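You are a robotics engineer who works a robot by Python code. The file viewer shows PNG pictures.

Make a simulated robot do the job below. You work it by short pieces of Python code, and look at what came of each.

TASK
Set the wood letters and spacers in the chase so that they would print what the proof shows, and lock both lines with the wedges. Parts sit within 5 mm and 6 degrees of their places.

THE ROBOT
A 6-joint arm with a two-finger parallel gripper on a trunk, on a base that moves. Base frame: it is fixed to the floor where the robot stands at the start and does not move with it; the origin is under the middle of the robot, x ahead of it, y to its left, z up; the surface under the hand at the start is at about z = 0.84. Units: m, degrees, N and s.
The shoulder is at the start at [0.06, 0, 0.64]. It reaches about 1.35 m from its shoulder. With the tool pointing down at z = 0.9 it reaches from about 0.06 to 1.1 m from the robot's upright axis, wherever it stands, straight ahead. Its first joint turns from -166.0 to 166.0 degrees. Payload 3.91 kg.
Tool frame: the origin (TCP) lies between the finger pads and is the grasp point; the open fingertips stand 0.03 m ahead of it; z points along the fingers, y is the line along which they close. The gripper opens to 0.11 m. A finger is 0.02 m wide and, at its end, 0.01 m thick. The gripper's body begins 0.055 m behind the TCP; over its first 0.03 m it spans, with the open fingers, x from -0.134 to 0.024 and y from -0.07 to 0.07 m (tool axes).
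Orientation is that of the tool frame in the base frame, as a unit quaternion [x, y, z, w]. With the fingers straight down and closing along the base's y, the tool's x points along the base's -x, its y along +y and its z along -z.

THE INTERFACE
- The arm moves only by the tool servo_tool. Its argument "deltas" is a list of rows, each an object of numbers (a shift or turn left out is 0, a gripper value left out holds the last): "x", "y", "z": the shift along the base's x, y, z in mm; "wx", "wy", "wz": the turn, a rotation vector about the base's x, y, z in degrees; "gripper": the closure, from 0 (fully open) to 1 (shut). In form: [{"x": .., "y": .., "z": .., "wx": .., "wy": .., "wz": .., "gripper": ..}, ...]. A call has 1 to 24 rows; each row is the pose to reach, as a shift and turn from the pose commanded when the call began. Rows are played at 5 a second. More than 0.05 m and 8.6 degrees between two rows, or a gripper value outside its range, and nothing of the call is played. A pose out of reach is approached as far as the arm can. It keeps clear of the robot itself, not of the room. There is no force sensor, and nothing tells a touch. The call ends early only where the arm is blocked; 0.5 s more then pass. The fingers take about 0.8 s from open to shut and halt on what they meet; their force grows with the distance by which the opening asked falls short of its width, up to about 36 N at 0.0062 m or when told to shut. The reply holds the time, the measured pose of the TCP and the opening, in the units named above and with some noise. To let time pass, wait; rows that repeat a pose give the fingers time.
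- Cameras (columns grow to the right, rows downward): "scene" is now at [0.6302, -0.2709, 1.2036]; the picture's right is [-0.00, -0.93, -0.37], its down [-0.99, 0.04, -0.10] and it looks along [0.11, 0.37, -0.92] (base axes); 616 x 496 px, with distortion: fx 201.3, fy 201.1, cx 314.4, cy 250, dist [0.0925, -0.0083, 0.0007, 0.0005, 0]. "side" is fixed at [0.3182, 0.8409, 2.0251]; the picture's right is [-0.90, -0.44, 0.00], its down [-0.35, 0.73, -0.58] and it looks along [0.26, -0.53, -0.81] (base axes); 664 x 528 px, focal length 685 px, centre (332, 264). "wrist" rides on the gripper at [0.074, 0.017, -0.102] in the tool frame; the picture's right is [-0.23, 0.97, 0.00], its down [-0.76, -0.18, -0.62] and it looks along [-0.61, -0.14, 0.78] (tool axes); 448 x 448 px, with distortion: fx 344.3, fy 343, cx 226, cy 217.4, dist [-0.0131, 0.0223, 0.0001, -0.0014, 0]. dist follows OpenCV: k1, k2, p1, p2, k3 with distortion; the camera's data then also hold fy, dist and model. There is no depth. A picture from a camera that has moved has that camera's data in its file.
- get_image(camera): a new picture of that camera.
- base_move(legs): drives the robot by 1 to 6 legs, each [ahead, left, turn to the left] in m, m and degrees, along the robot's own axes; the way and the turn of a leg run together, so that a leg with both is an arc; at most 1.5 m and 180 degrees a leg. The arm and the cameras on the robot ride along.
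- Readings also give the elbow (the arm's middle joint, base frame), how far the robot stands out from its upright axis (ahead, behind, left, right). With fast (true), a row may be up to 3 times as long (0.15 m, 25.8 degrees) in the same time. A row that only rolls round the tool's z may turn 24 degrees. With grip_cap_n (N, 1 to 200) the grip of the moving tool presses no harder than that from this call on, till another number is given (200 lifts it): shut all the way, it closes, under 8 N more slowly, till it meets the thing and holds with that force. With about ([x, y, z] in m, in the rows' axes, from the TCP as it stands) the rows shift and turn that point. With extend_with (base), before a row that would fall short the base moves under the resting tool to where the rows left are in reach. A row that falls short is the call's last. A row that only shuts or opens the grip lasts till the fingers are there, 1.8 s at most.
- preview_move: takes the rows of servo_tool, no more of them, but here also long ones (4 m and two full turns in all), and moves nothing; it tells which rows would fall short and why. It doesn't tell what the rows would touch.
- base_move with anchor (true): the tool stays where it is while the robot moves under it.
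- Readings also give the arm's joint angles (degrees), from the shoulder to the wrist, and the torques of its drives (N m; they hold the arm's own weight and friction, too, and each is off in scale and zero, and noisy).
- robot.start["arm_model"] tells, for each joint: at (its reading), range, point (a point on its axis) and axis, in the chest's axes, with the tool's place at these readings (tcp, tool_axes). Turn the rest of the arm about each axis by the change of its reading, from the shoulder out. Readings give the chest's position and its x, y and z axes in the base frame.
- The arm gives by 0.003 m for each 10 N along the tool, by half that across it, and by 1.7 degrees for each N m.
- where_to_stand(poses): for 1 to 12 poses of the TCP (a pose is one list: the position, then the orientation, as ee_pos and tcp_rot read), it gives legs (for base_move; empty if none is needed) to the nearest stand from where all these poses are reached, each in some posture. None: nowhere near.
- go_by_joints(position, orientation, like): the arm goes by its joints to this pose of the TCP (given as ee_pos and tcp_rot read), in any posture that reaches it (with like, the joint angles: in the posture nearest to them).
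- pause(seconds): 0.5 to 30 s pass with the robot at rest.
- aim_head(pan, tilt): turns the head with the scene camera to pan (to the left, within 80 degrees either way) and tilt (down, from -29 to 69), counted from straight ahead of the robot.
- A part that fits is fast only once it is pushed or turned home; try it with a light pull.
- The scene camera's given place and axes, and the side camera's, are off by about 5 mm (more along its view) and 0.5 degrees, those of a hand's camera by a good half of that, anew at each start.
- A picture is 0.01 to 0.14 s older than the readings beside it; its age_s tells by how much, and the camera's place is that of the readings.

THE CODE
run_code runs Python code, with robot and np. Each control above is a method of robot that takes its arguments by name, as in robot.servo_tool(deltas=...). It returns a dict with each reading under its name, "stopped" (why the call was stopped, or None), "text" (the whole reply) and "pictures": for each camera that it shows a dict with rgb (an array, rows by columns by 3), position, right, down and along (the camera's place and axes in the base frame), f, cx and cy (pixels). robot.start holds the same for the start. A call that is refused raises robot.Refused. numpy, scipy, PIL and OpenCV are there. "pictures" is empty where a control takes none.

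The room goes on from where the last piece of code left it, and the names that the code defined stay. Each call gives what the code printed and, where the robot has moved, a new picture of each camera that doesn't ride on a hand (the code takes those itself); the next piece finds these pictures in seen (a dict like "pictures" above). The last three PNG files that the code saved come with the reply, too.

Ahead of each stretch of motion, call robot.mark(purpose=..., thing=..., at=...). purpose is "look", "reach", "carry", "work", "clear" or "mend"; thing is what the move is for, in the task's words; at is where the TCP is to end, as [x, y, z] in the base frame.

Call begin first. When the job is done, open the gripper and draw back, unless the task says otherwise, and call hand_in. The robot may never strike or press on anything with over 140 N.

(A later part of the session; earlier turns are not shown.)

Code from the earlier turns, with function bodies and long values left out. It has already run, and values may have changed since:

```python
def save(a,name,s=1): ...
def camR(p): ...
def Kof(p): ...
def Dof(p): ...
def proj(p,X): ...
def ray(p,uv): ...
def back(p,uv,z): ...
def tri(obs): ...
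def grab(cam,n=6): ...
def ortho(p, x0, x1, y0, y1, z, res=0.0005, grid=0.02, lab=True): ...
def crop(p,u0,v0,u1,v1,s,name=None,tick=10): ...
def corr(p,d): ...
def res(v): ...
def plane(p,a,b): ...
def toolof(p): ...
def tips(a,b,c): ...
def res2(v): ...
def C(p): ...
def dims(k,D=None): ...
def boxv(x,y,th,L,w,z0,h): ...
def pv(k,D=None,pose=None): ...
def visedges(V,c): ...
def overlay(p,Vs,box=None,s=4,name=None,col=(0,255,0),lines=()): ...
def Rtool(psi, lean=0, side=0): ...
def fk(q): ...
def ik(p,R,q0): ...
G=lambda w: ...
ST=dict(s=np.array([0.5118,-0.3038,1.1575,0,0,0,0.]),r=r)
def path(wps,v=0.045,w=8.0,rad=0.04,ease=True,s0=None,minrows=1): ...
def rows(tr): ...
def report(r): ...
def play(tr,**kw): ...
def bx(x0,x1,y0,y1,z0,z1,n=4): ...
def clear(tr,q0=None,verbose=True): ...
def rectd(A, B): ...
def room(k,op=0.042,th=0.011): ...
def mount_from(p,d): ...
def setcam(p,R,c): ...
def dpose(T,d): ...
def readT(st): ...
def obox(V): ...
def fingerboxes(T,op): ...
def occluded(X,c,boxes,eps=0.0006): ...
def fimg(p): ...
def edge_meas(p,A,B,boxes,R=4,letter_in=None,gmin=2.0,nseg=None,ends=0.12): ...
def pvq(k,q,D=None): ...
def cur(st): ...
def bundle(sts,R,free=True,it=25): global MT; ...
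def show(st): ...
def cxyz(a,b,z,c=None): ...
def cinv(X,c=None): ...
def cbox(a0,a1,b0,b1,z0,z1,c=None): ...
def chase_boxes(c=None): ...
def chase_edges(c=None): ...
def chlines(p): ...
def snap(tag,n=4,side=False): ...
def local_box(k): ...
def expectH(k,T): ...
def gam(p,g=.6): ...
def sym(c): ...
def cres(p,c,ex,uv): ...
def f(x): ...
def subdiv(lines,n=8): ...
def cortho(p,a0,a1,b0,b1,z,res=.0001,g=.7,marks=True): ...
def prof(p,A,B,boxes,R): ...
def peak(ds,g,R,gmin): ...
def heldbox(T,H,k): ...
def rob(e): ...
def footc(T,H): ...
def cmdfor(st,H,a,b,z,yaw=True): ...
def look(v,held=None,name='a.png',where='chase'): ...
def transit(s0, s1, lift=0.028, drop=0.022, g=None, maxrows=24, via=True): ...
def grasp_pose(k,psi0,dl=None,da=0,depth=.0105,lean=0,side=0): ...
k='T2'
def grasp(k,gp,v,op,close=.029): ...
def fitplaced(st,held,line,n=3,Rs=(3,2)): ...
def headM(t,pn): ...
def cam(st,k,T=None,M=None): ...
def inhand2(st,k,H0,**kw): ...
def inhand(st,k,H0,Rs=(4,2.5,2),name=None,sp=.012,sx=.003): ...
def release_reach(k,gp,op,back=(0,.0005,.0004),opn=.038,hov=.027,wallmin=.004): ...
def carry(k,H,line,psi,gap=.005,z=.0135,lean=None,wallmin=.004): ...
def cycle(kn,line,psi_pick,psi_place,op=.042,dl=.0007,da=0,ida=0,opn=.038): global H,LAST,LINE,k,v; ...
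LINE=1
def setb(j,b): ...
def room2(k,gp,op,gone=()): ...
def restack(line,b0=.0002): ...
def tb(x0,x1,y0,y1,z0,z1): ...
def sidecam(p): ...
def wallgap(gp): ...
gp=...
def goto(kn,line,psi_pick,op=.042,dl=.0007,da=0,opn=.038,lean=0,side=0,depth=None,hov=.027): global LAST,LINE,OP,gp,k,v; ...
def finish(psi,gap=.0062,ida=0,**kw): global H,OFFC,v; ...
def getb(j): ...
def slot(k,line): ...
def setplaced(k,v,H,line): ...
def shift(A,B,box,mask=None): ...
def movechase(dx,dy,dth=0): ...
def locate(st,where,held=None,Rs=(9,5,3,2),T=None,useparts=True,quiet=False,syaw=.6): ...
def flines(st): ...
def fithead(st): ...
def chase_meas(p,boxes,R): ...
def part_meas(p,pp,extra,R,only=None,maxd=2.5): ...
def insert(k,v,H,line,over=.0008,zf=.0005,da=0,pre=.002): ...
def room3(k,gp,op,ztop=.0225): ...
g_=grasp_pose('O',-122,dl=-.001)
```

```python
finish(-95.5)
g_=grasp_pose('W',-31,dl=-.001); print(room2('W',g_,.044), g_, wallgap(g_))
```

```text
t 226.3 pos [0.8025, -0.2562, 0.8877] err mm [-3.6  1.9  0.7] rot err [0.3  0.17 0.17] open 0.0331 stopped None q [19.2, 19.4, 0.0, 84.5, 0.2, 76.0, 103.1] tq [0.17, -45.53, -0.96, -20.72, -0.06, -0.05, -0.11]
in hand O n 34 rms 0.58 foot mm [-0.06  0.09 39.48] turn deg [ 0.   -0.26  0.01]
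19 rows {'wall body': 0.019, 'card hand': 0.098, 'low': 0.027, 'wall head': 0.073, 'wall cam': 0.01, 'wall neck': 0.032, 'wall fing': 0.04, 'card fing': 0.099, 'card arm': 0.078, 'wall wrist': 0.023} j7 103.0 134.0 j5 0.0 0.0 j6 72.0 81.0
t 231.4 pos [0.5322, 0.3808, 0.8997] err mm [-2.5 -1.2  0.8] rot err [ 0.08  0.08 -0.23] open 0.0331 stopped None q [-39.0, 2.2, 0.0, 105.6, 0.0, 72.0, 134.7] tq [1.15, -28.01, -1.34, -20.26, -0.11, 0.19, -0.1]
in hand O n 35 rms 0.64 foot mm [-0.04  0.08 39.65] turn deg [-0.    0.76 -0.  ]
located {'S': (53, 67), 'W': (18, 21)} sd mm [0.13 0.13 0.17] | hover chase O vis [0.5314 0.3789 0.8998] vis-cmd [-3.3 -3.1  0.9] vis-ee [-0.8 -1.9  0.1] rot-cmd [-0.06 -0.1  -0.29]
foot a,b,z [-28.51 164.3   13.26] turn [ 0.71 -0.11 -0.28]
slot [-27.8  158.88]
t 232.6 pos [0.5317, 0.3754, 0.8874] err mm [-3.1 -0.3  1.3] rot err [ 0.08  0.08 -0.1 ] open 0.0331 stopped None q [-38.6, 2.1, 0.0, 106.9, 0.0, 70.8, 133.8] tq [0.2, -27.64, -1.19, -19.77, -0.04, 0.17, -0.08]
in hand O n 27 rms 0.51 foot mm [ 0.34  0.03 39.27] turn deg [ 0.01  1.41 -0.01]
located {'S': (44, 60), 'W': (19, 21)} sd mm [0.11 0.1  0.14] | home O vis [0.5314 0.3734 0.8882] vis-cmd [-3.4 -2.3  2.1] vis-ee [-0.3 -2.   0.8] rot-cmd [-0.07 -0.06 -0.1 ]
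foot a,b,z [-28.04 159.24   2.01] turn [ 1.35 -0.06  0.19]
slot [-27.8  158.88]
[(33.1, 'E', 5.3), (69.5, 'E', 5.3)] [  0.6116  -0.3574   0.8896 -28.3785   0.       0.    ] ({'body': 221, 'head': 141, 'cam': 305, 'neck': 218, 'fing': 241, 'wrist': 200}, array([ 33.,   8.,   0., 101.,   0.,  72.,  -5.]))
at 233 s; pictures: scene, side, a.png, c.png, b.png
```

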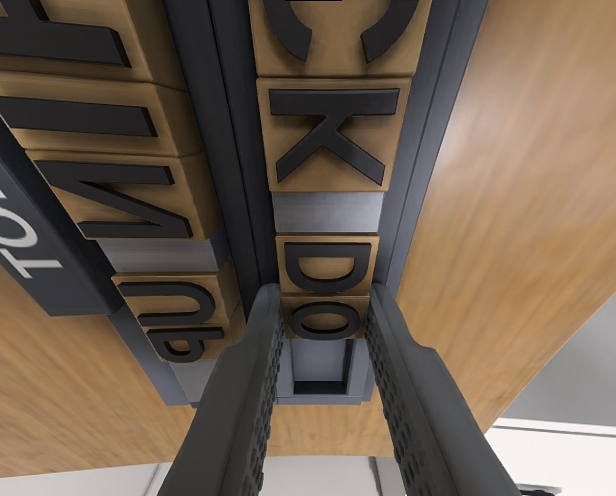

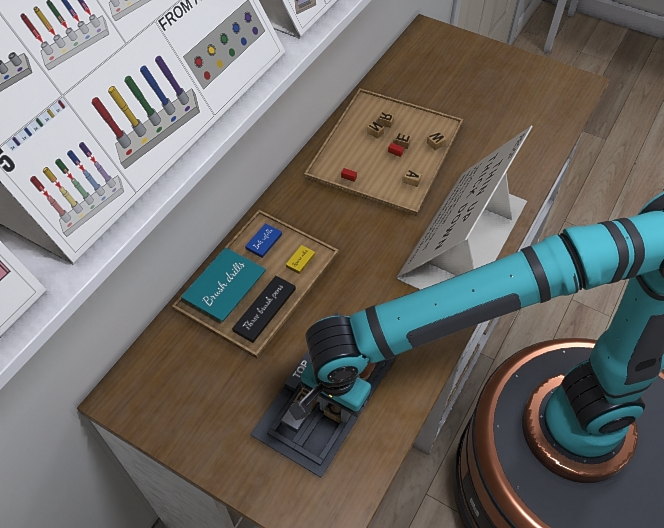

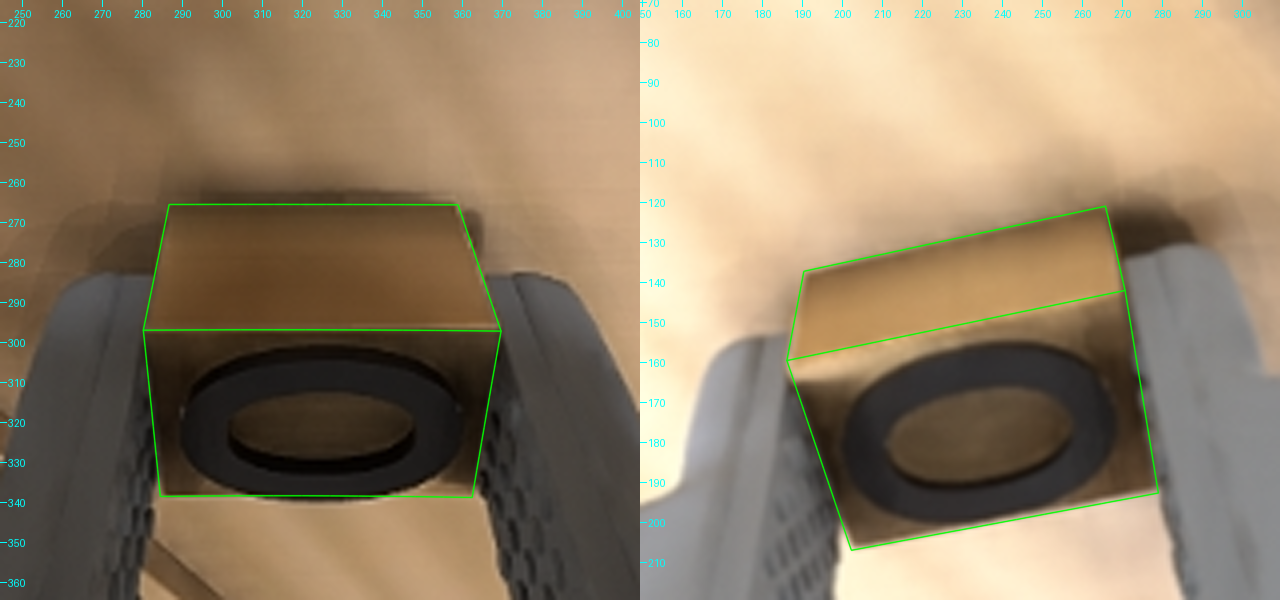

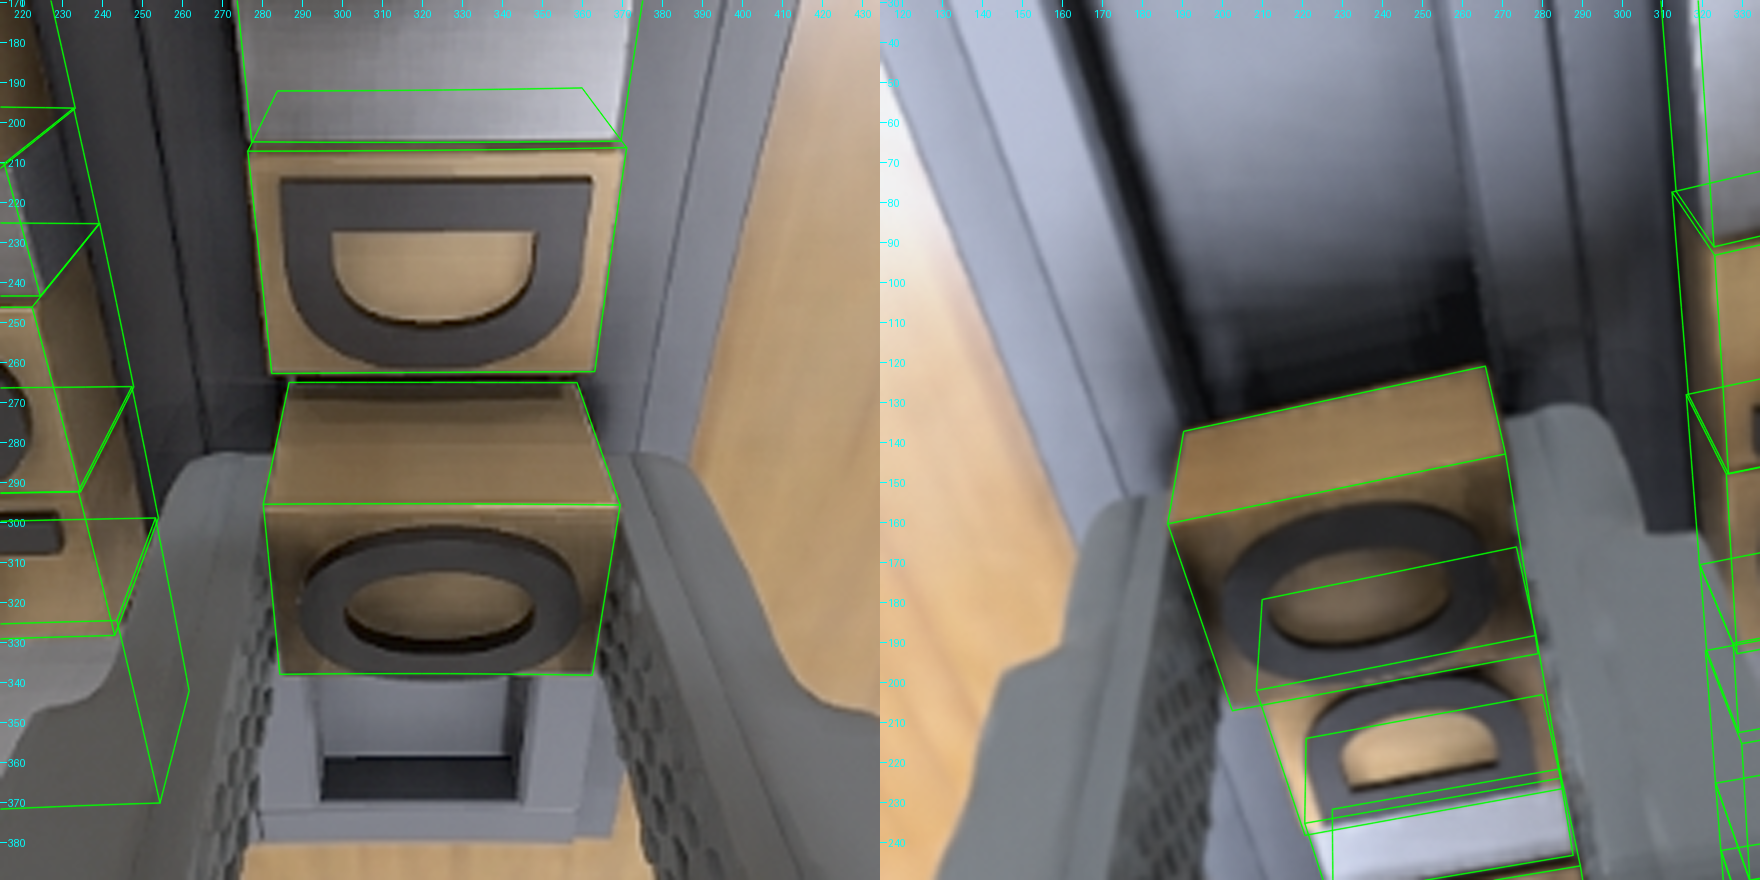

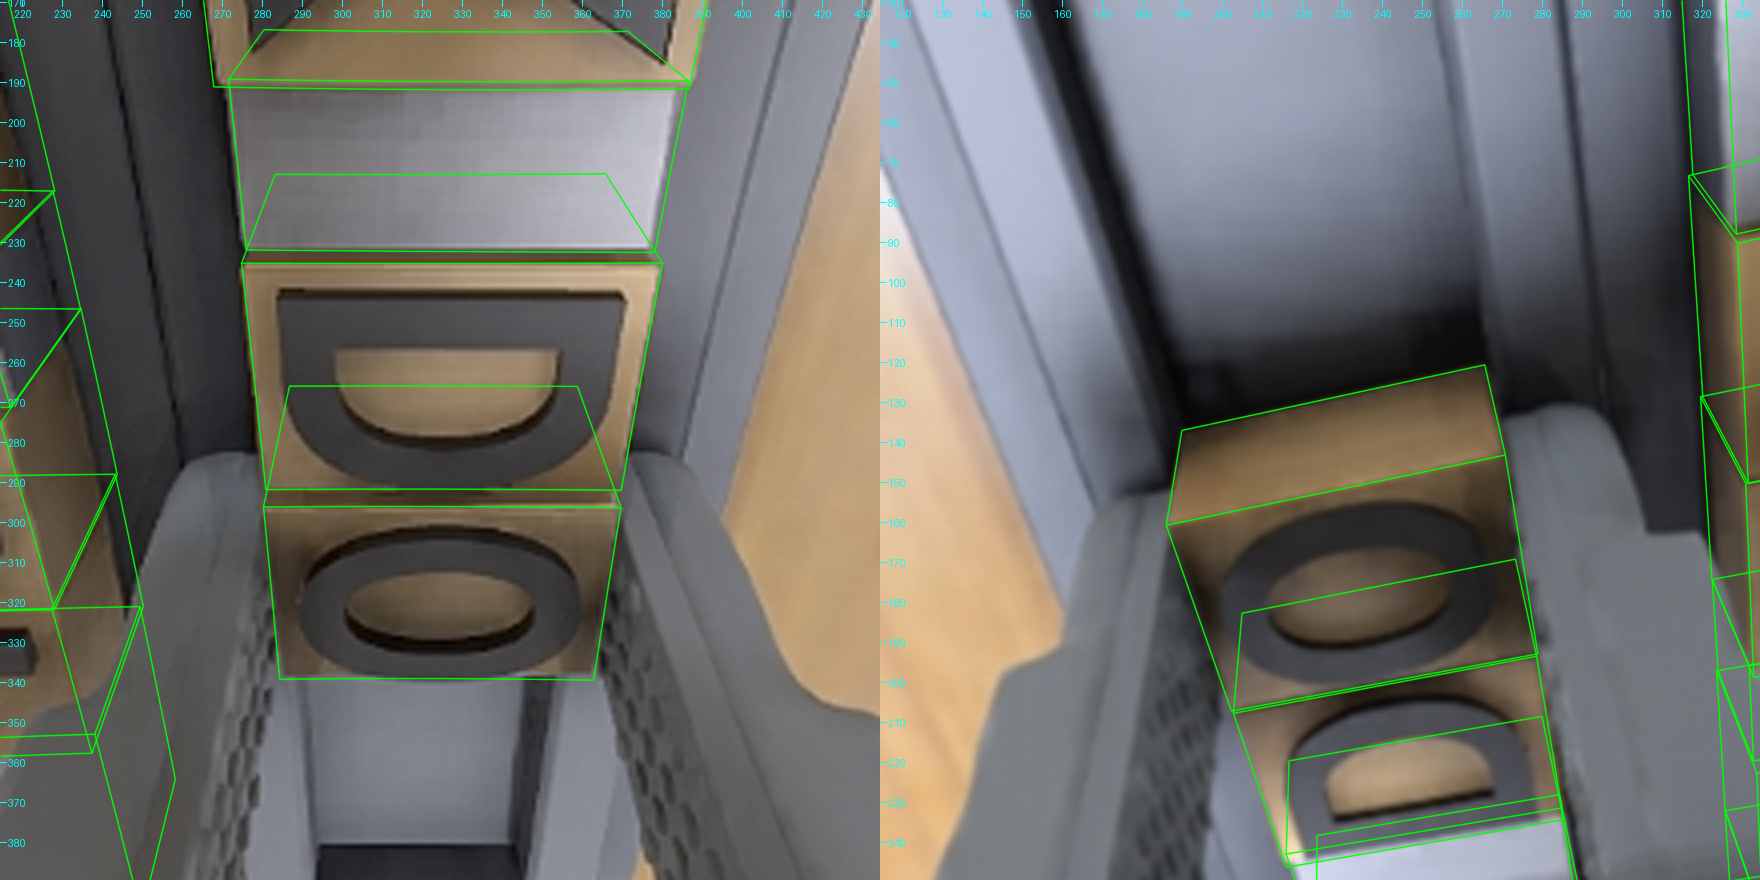

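```python
goto('W',2,-31,op=.044,dl=-.001,opn=.040)
```

```text
line 2 [('T1', np.float64(11.8)), ('H2', np.float64(35.6)), ('I2', np.float64(54.2)), ('C', np.float64(72.9)), ('K', np.float64(96.6)), ('n2', np.float64(115.3)), ('D', np.float64(134.0)), ('O', np.float64(159.2))]
W [(33.1, 'E', 5.3), (69.5, 'E', 5.3)] [  0.6116  -0.3574   0.8896 -28.3785   0.       0.    ]
20 rows {'wall body': 0.196, 'card hand': 0.087, 'low': 0.035, 'wall head': 0.138, 'wall cam': 0.268, 'wall neck': 0.202, 'wall fing': 0.218, 'card fing': 0.067, 'card arm': 0.073, 'wall wrist': 0.196} j7 -4.0 133.0 j5 0.0 0.0 j6 73.0 77.0
t 233.1 pos [0.5317, 0.377, 0.8886] err mm [-3.2  0.9  2.1] rot err [-0.08  0.08 -0.1 ] open 0.0402 stopped None q [-38.7, 2.1, 0.0, 106.9, 0.0, 71.0, 133.9] tq [0.7, -26.7, -1.15, -20.25, -0.11, 0.18, -0.16]
t 238.4 pos [0.6124, -0.3572, 0.9153] err mm [-2.2  0.2  0.5] rot err [-0.05  0.25 -0.11] open 0.044 stopped None q [32.9, 6.7, 0.0, 98.7, -0.1, 74.7, -4.4] tq [0.47, -31.75, -0.88, -20.11, -0.1, -0.02, -0.14]
located {'S': (50, 52), 'W': (22, 24)} sd mm [0.16 0.13 0.17] | hover W vis [ 0.613  -0.3581  0.9164] vis-cmd [-1.6 -0.7  1.7] vis-ee [ 0.6 -0.9  1.1] rot-cmd [-0.11  0.18 -0.11]
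at 238 s; pictures: scene, side, c.png
```

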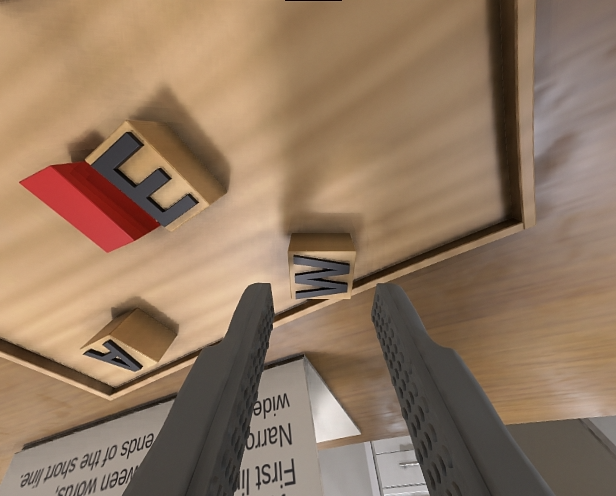

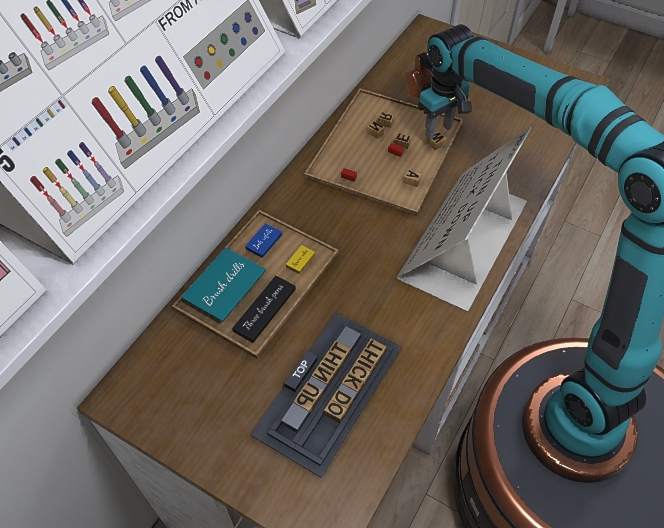

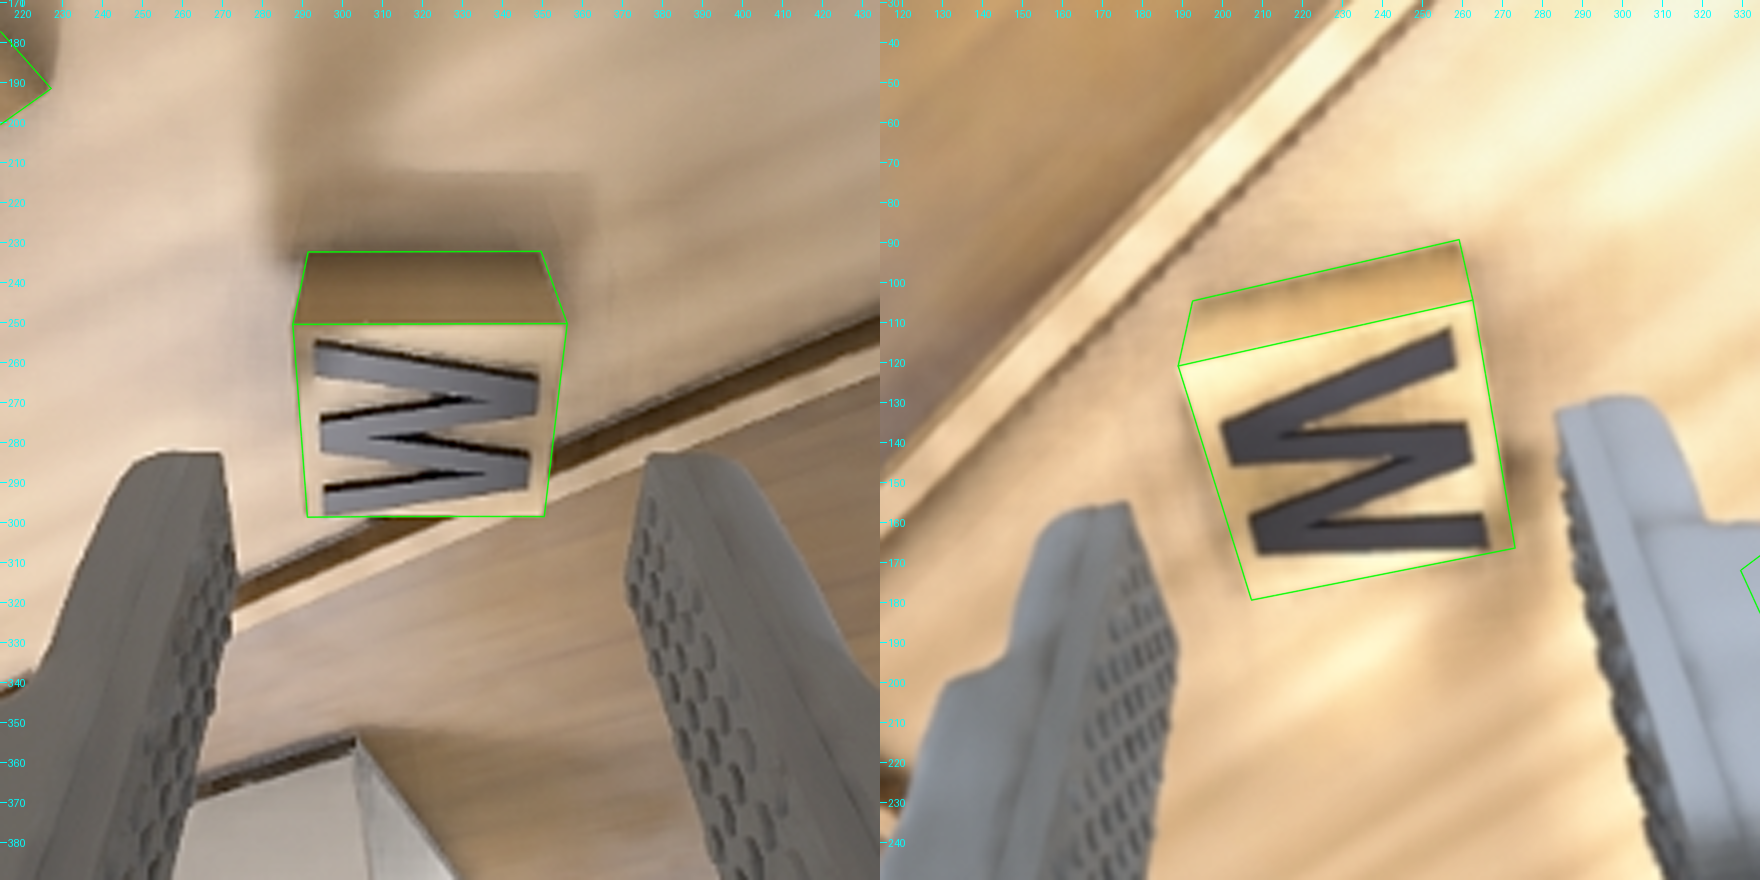

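```python
finish(-95.5)
g_=grasp_pose('N2',-104,dl=-.001); print(room2('N2',g_,.042), room3('N2',g_,.042), g_, wallgap(g_))
```

```text
t 240.4 pos [0.6096, -0.3569, 0.8902] err mm [-3.7 -0.2  2.3] rot err [-0.17 -0.19 -0.33] open 0.0331 stopped None q [32.9, 6.9, 0.0, 101.2, 0.0, 71.5, -4.4] tq [0.55, -31.19, -1.37, -20.25, 0.11, -0.04, -0.08]
in hand W n 33 rms 0.4 foot mm [-1.42  0.2  41.22] turn deg [ 0.01 -0.49  0.  ]
21 rows {'wall body': 0.197, 'card hand': 0.087, 'low': 0.029, 'wall head': 0.139, 'wall cam': 0.269, 'wall neck': 0.203, 'wall fing': 0.218, 'card fing': 0.07, 'card arm': 0.069, 'wall wrist': 0.196} j7 -5.0 136.0 j5 0.0 0.0 j6 72.0 77.0
t 245.9 pos [0.5327, 0.4124, 0.902] err mm [-5.5  1.   1.4] rot err [-0.08 -0.08  0.03] open 0.0331 stopped None q [-41.1, 4.1, 0.0, 103.3, -0.1, 72.4, 136.6] tq [0.95, -30.54, -1.18, -20.2, -0.2, 0.14, -0.12]
in hand W n 32 rms 0.68 foot mm [-1.52  0.14 41.13] turn deg [ 0.   -0.69  0.02]
located {'S': (48, 60), 'W': (11, 17)} sd mm [0.16 0.14 0.23] | hover chase W vis [0.5328 0.409  0.9013] vis-cmd [-5.4 -2.4  0.7] vis-ee [ 0.1 -3.4 -0.7] rot-cmd [-0.09 -0.15 -0.16]
foot a,b,z [-29.89 192.9   13.26] turn [-0.77 -0.16 -0.18]
slot [-27.8  186.72]
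t 247.1 pos [0.535, 0.4054, 0.8892] err mm [-4.6  1.2  1.3] rot err [ 0.17  0.15 -0.07] open 0.0331 stopped None q [-40.4, 4.1, 0.0, 104.5, 0.2, 71.3, 135.7] tq [3.77, -29.21, -0.14, -20.28, -0.96, -0.34, -0.14]
in hand W n 24 rms 0.6 foot mm [-1.26  0.14 41.04] turn deg [0.01 0.51 0.01]
located {'S': (40, 50), 'W': (14, 19)} sd mm [0.12 0.14 0.22] | home W vis [0.5348 0.4022 0.8902] vis-cmd [-4.9 -2.   2.3] vis-ee [-0.2 -3.2  1. ] rot-cmd [ 0.06  0.08 -0.25]
foot a,b,z [-27.46 186.73   2.26] turn [ 0.56  0.09 -0.09]
slot [-27.8  186.72]
[(19.0, 'R', 4.3), (23.8, 'E', 4.3)] ([(19.8, 'R'), (23.5, 'E')], 'lowest', np.float64(10.5)) [   0.7584   -0.3266    0.8896 -105.172     0.        0.    ] ({'body': 63, 'head': 98, 'cam': 75, 'neck': 80, 'fing': 81, 'wrist': 62}, array([25., 18.,  0., 86.,  0., 75., 80.]))
at 247 s; pictures: scene, side, a.png, c.png, b.png
```

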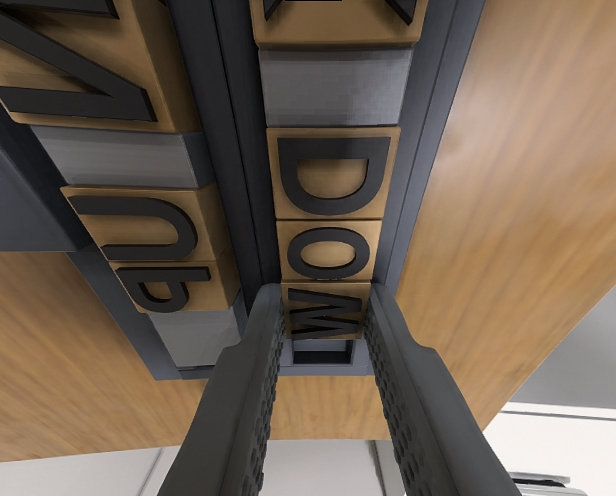

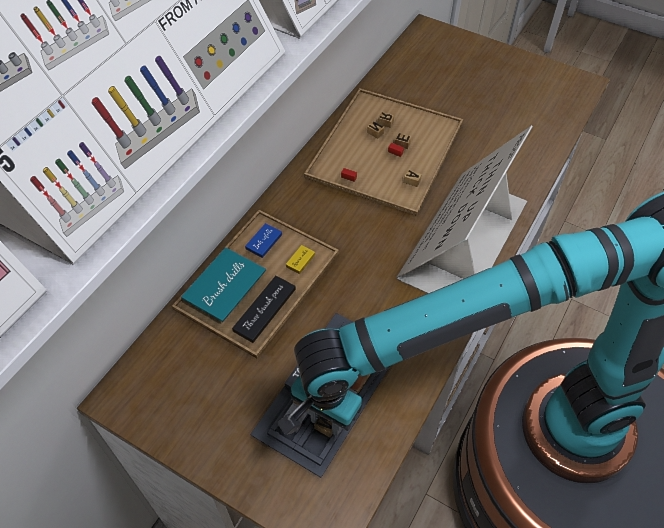

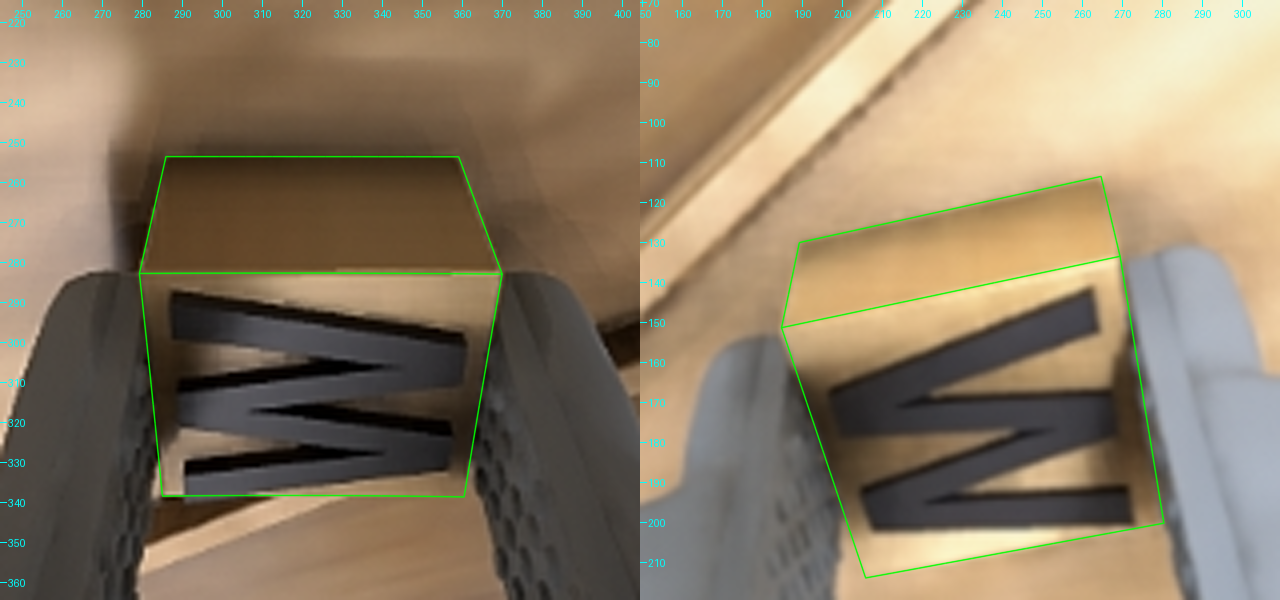

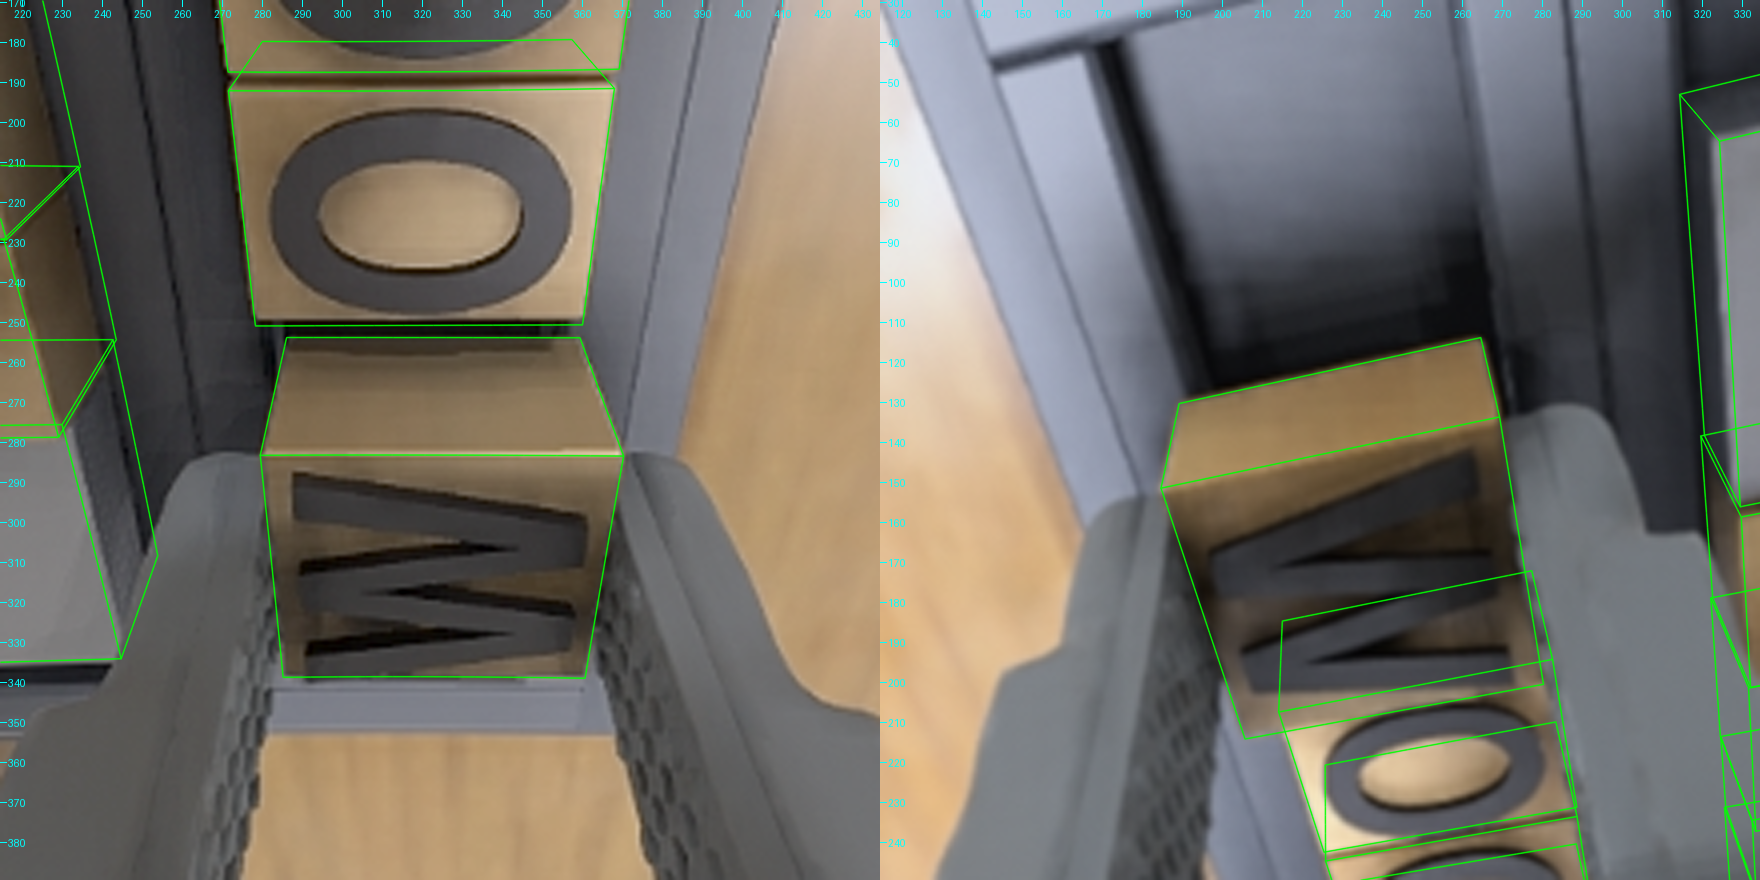

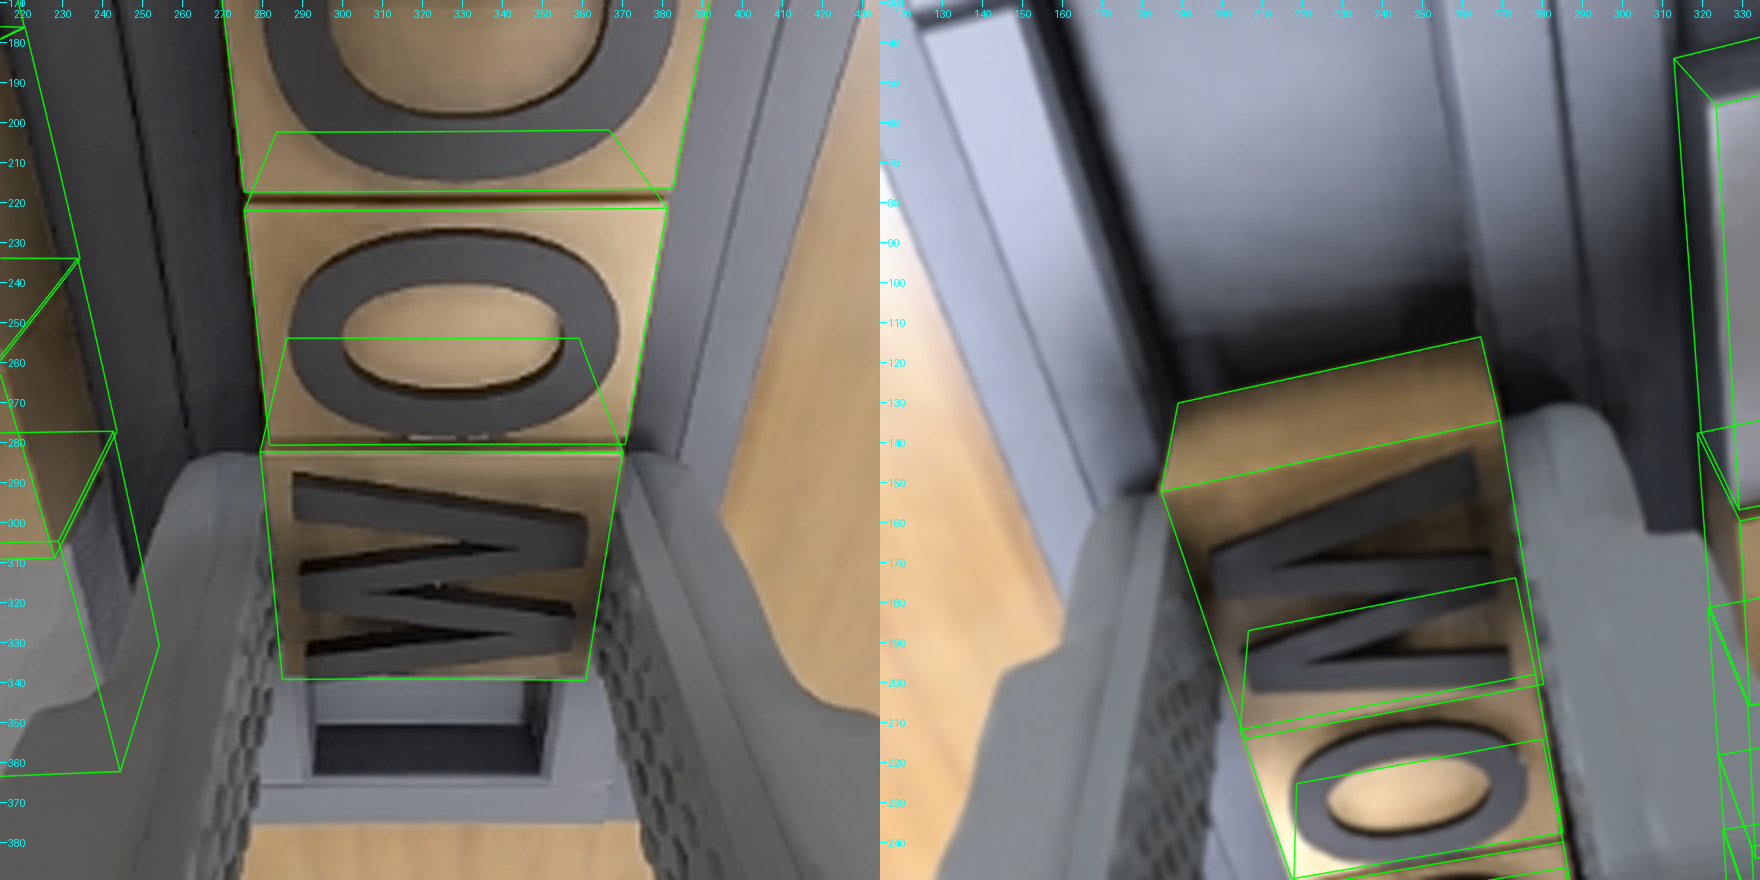

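```python
goto('N2',2,-104,op=.044,dl=-.001,opn=.040)
```

```text
line 2 [('T1', np.float64(11.8)), ('H2', np.float64(35.6)), ('I2', np.float64(54.2)), ('C', np.float64(72.9)), ('K', np.float64(96.6)), ('n2', np.float64(115.3)), ('D', np.float64(134.0)), ('O', np.float64(159.1)), ('W', np.float64(186.7))]
N2 [(19.0, 'R', 5.3), (22.8, 'E', 5.3)] [   0.7584   -0.3266    0.8896 -105.172     0.        0.    ]
20 rows {'wall body': 0.06, 'card hand': 0.092, 'low': 0.037, 'wall head': 0.095, 'wall cam': 0.072, 'wall neck': 0.077, 'wall fing': 0.078, 'card fing': 0.077, 'card arm': 0.088, 'wall wrist': 0.062} j7 80.0 135.0 j5 0.0 0.0 j6 73.0 80.0
t 247.8 pos [0.5356, 0.4054, 0.8898] err mm [-4.1  0.8  1.5] rot err [ 0.09  0.24 -0.07] open 0.0401 stopped None q [-40.4, 4.1, 0.0, 104.4, 0.2, 71.4, 135.7] tq [0.17, -29.26, -0.69, -18.92, -0.16, 0.04, -0.13]
t 253.1 pos [0.7603, -0.3231, 0.9196] err mm [-1.1  3.5  4.8] rot err [-0.16  0.02  0.22] open 0.044 stopped None q [24.8, 17.3, 0.0, 84.3, -0.1, 78.1, 80.2] tq [0.11, -43.9, -1.42, -20.54, -0.15, 0.15, 0.05]
clock: 253.1
ee_pos: [0.7603, -0.3231, 0.9196]
tcp_rot: [0.793, 0.609, -0.001, 0.001]
opening: 0.044
joint angles: [24.8, 17.3, 0.0, 84.3, -0.1, 78.1, 80.2]
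joint torques: [0.11, -43.9, -1.42, -20.54, -0.15, 0.15, 0.05]
elbow: [0.2604, -0.0933, 1.1911]
joints allow a turn about the tool's z of: [90.0, -250.0]
robot x, y, heading: [-0.0025, 0.0028, -0.1]
stands out: [0.82, 0.305, 0.305, 0.437]
chest position: [0.0625, -0.0012, 0.6403]
chest axes: [[1.0, 0.0, -0.0041], [0.0, 1.0, 0.0015], [0.0041, -0.0015, 1.0]]
head pan, tilt: [0.0, 30.0]
Traceback (most recent call last):
  File "code78", line 2, in <module>
    goto('N2',2,-104,op=.044,dl=-.001,opn=.040)
    ~~~~^^^^^^^^^^^^^^^^^^^^^^^^^^^^^^^^^^^^^^^
  File "code40", line 8, in goto
    v=release_reach(k,gp,op,opn=opn,hov=hov)
  File "code33", line 11, in release_reach
    play(tr,**kw)
    ~~~~^^^^^^^^^
  File "code12", line 60, in play
    if r['stopped'] or np.linalg.norm(e)>6: print(r['text']); raise RuntimeError('move did not finish')
                                                              ^^^^^^^^^^^^^^^^^^^^^^^^^^^^^^^^^^^^^^^^^
RuntimeError: move did not finish
at 253 s; pictures: scene, side
```

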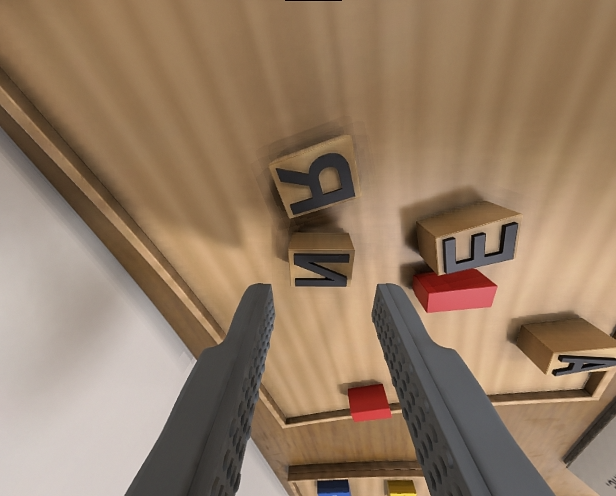

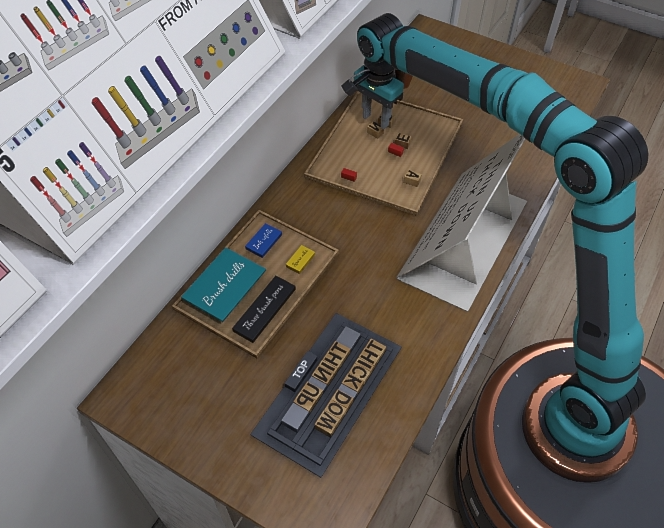

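```python
v=snap('hover '+k); locate(v,'tray'); look(v,where='tray',name='c.png')
print(k,LINE,OP,gp, (v['T'][1]-gp[:3])*1e3)
```

```text
located {'S': (64, 69), 'W': (46, 48)} sd mm [0.11 0.11 0.14] | hover N2 vis [ 0.7582 -0.3244  0.9188] vis-cmd [-3.2  2.2  4. ] vis-ee [-2.1 -1.3 -0.8] rot-cmd [-0.31  0.03  0.11]
N2 2 0.044 [   0.7584   -0.3266    0.8896 -105.172     0.        0.    ] [-0.1555  2.182  29.2264]
at 253 s; pictures: c.png
```

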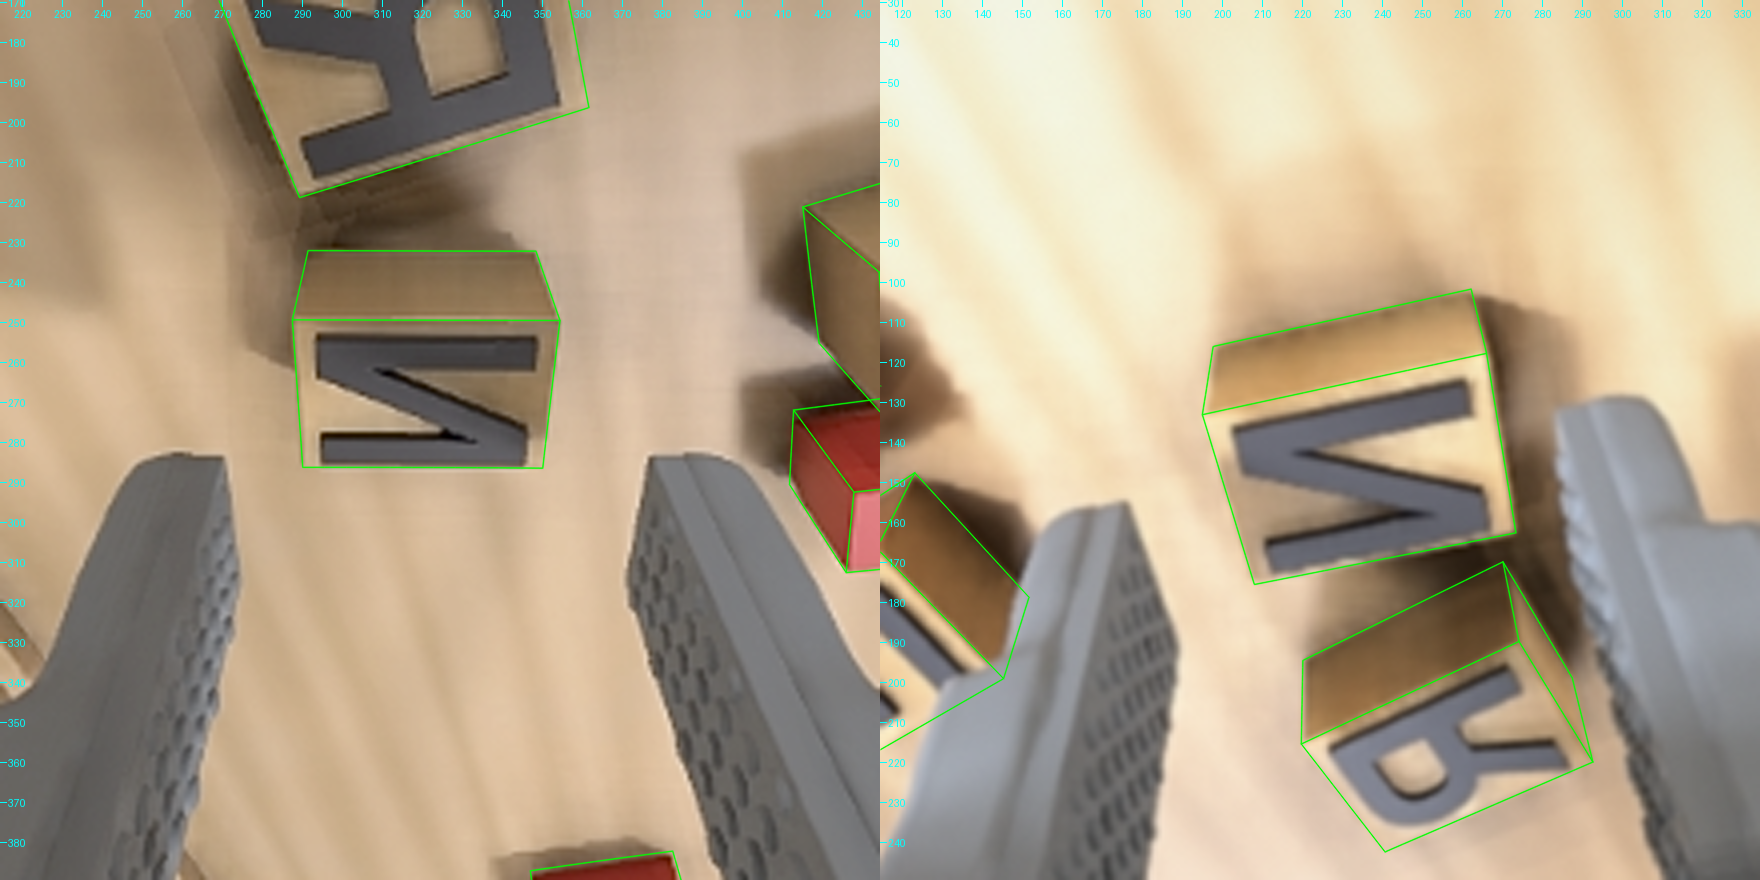

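```python
gp[2]+=.0015
v,H=grasp(k,gp,v,OP); assert .031<v['open']<.035
OFFC=np.array([-.0042,-.0025,.001])
v,H=carry(k,H,LINE,-95.5,gap=.0056)
o=v['T'][1]-v['cmd'][:3]; OFFC=np.array([o[0],(o[1]+OFFC[1])/2,1e-3])
v,H=insert(k,v,H,LINE,over=.0022,zf=.0002)
```

```text
t 254.9 pos [0.7603, -0.3268, 0.8905] err mm [-1.2  2.   3.5] rot err [-0.07  0.09  0.33] open 0.0335 stopped None q [25.1, 17.9, 0.0, 86.5, -0.1, 75.4, 80.0] tq [-0.48, -43.86, 0.05, -20.11, -0.2, 0.17, -0.2]
in hand N2 n 38 rms 0.6 foot mm [ 0.99  0.1  41.21] turn deg [-0.01 -0.26  0.01]
21 rows {'wall body': 0.06, 'card hand': 0.097, 'low': 0.029, 'wall head': 0.095, 'wall cam': 0.071, 'wall neck': 0.077, 'wall fing': 0.078, 'card fing': 0.081, 'card arm': 0.087, 'wall wrist': 0.061} j7 80.0 137.0 j5 0.0 0.0 j6 73.0 80.0
t 260.4 pos [0.5383, 0.4349, 0.9029] err mm [-3.3 -0.9  2.3] rot err [-0.08  0.08 -0.07] open 0.033 stopped None q [-42.4, 6.0, 0.0, 100.9, -0.1, 73.1, 137.9] tq [0.53, -32.41, -0.39, -19.96, 0.01, 0.17, -0.1]
in hand N2 n 28 rms 0.72 foot mm [ 0.87  0.16 40.97] turn deg [0.02 0.16 0.  ]
located {'S': (39, 55), 'W': (15, 21)} sd mm [0.18 0.15 0.24] | hover chase N2 vis [0.5392 0.4327 0.9023] vis-cmd [-2.4 -3.1  1.7] vis-ee [ 0.9 -2.2 -0.6] rot-cmd [-0.24 -0.03 -0.26]
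foot a,b,z [-25.81 219.44  14.45] turn [-0.07 -0.04 -0.25]
slot [-27.8  214.58]
t 261.8 pos [0.5363, 0.4296, 0.8885] err mm [-2.6  0.6  2.2] rot err [0.   0.   0.08] open 0.033 stopped None q [-42.1, 5.7, 0.0, 102.7, 0.0, 71.4, 137.2] tq [1.34, -31.3, -0.41, -18.07, -0.24, 0.8, -0.13]
in hand N2 n 25 rms 0.48 foot mm [ 1.32  0.25 40.94] turn deg [ 0.02 -0.07  0.  ]
located {'S': (37, 45), 'W': (10, 16)} sd mm [0.14 0.14 0.18] | home N2 vis [0.5364 0.426  0.8885] vis-cmd [-2.6 -3.   2.1] vis-ee [ 0.1 -3.6 -0. ] rot-cmd [-0.12 -0.14 -0.07]
foot a,b,z [-27.86 213.     0.66] turn [-0.18 -0.13  0.2 ]
slot [-27.8  214.58]
at 262 s; pictures: scene, side, a.png, c.png, b.png
```

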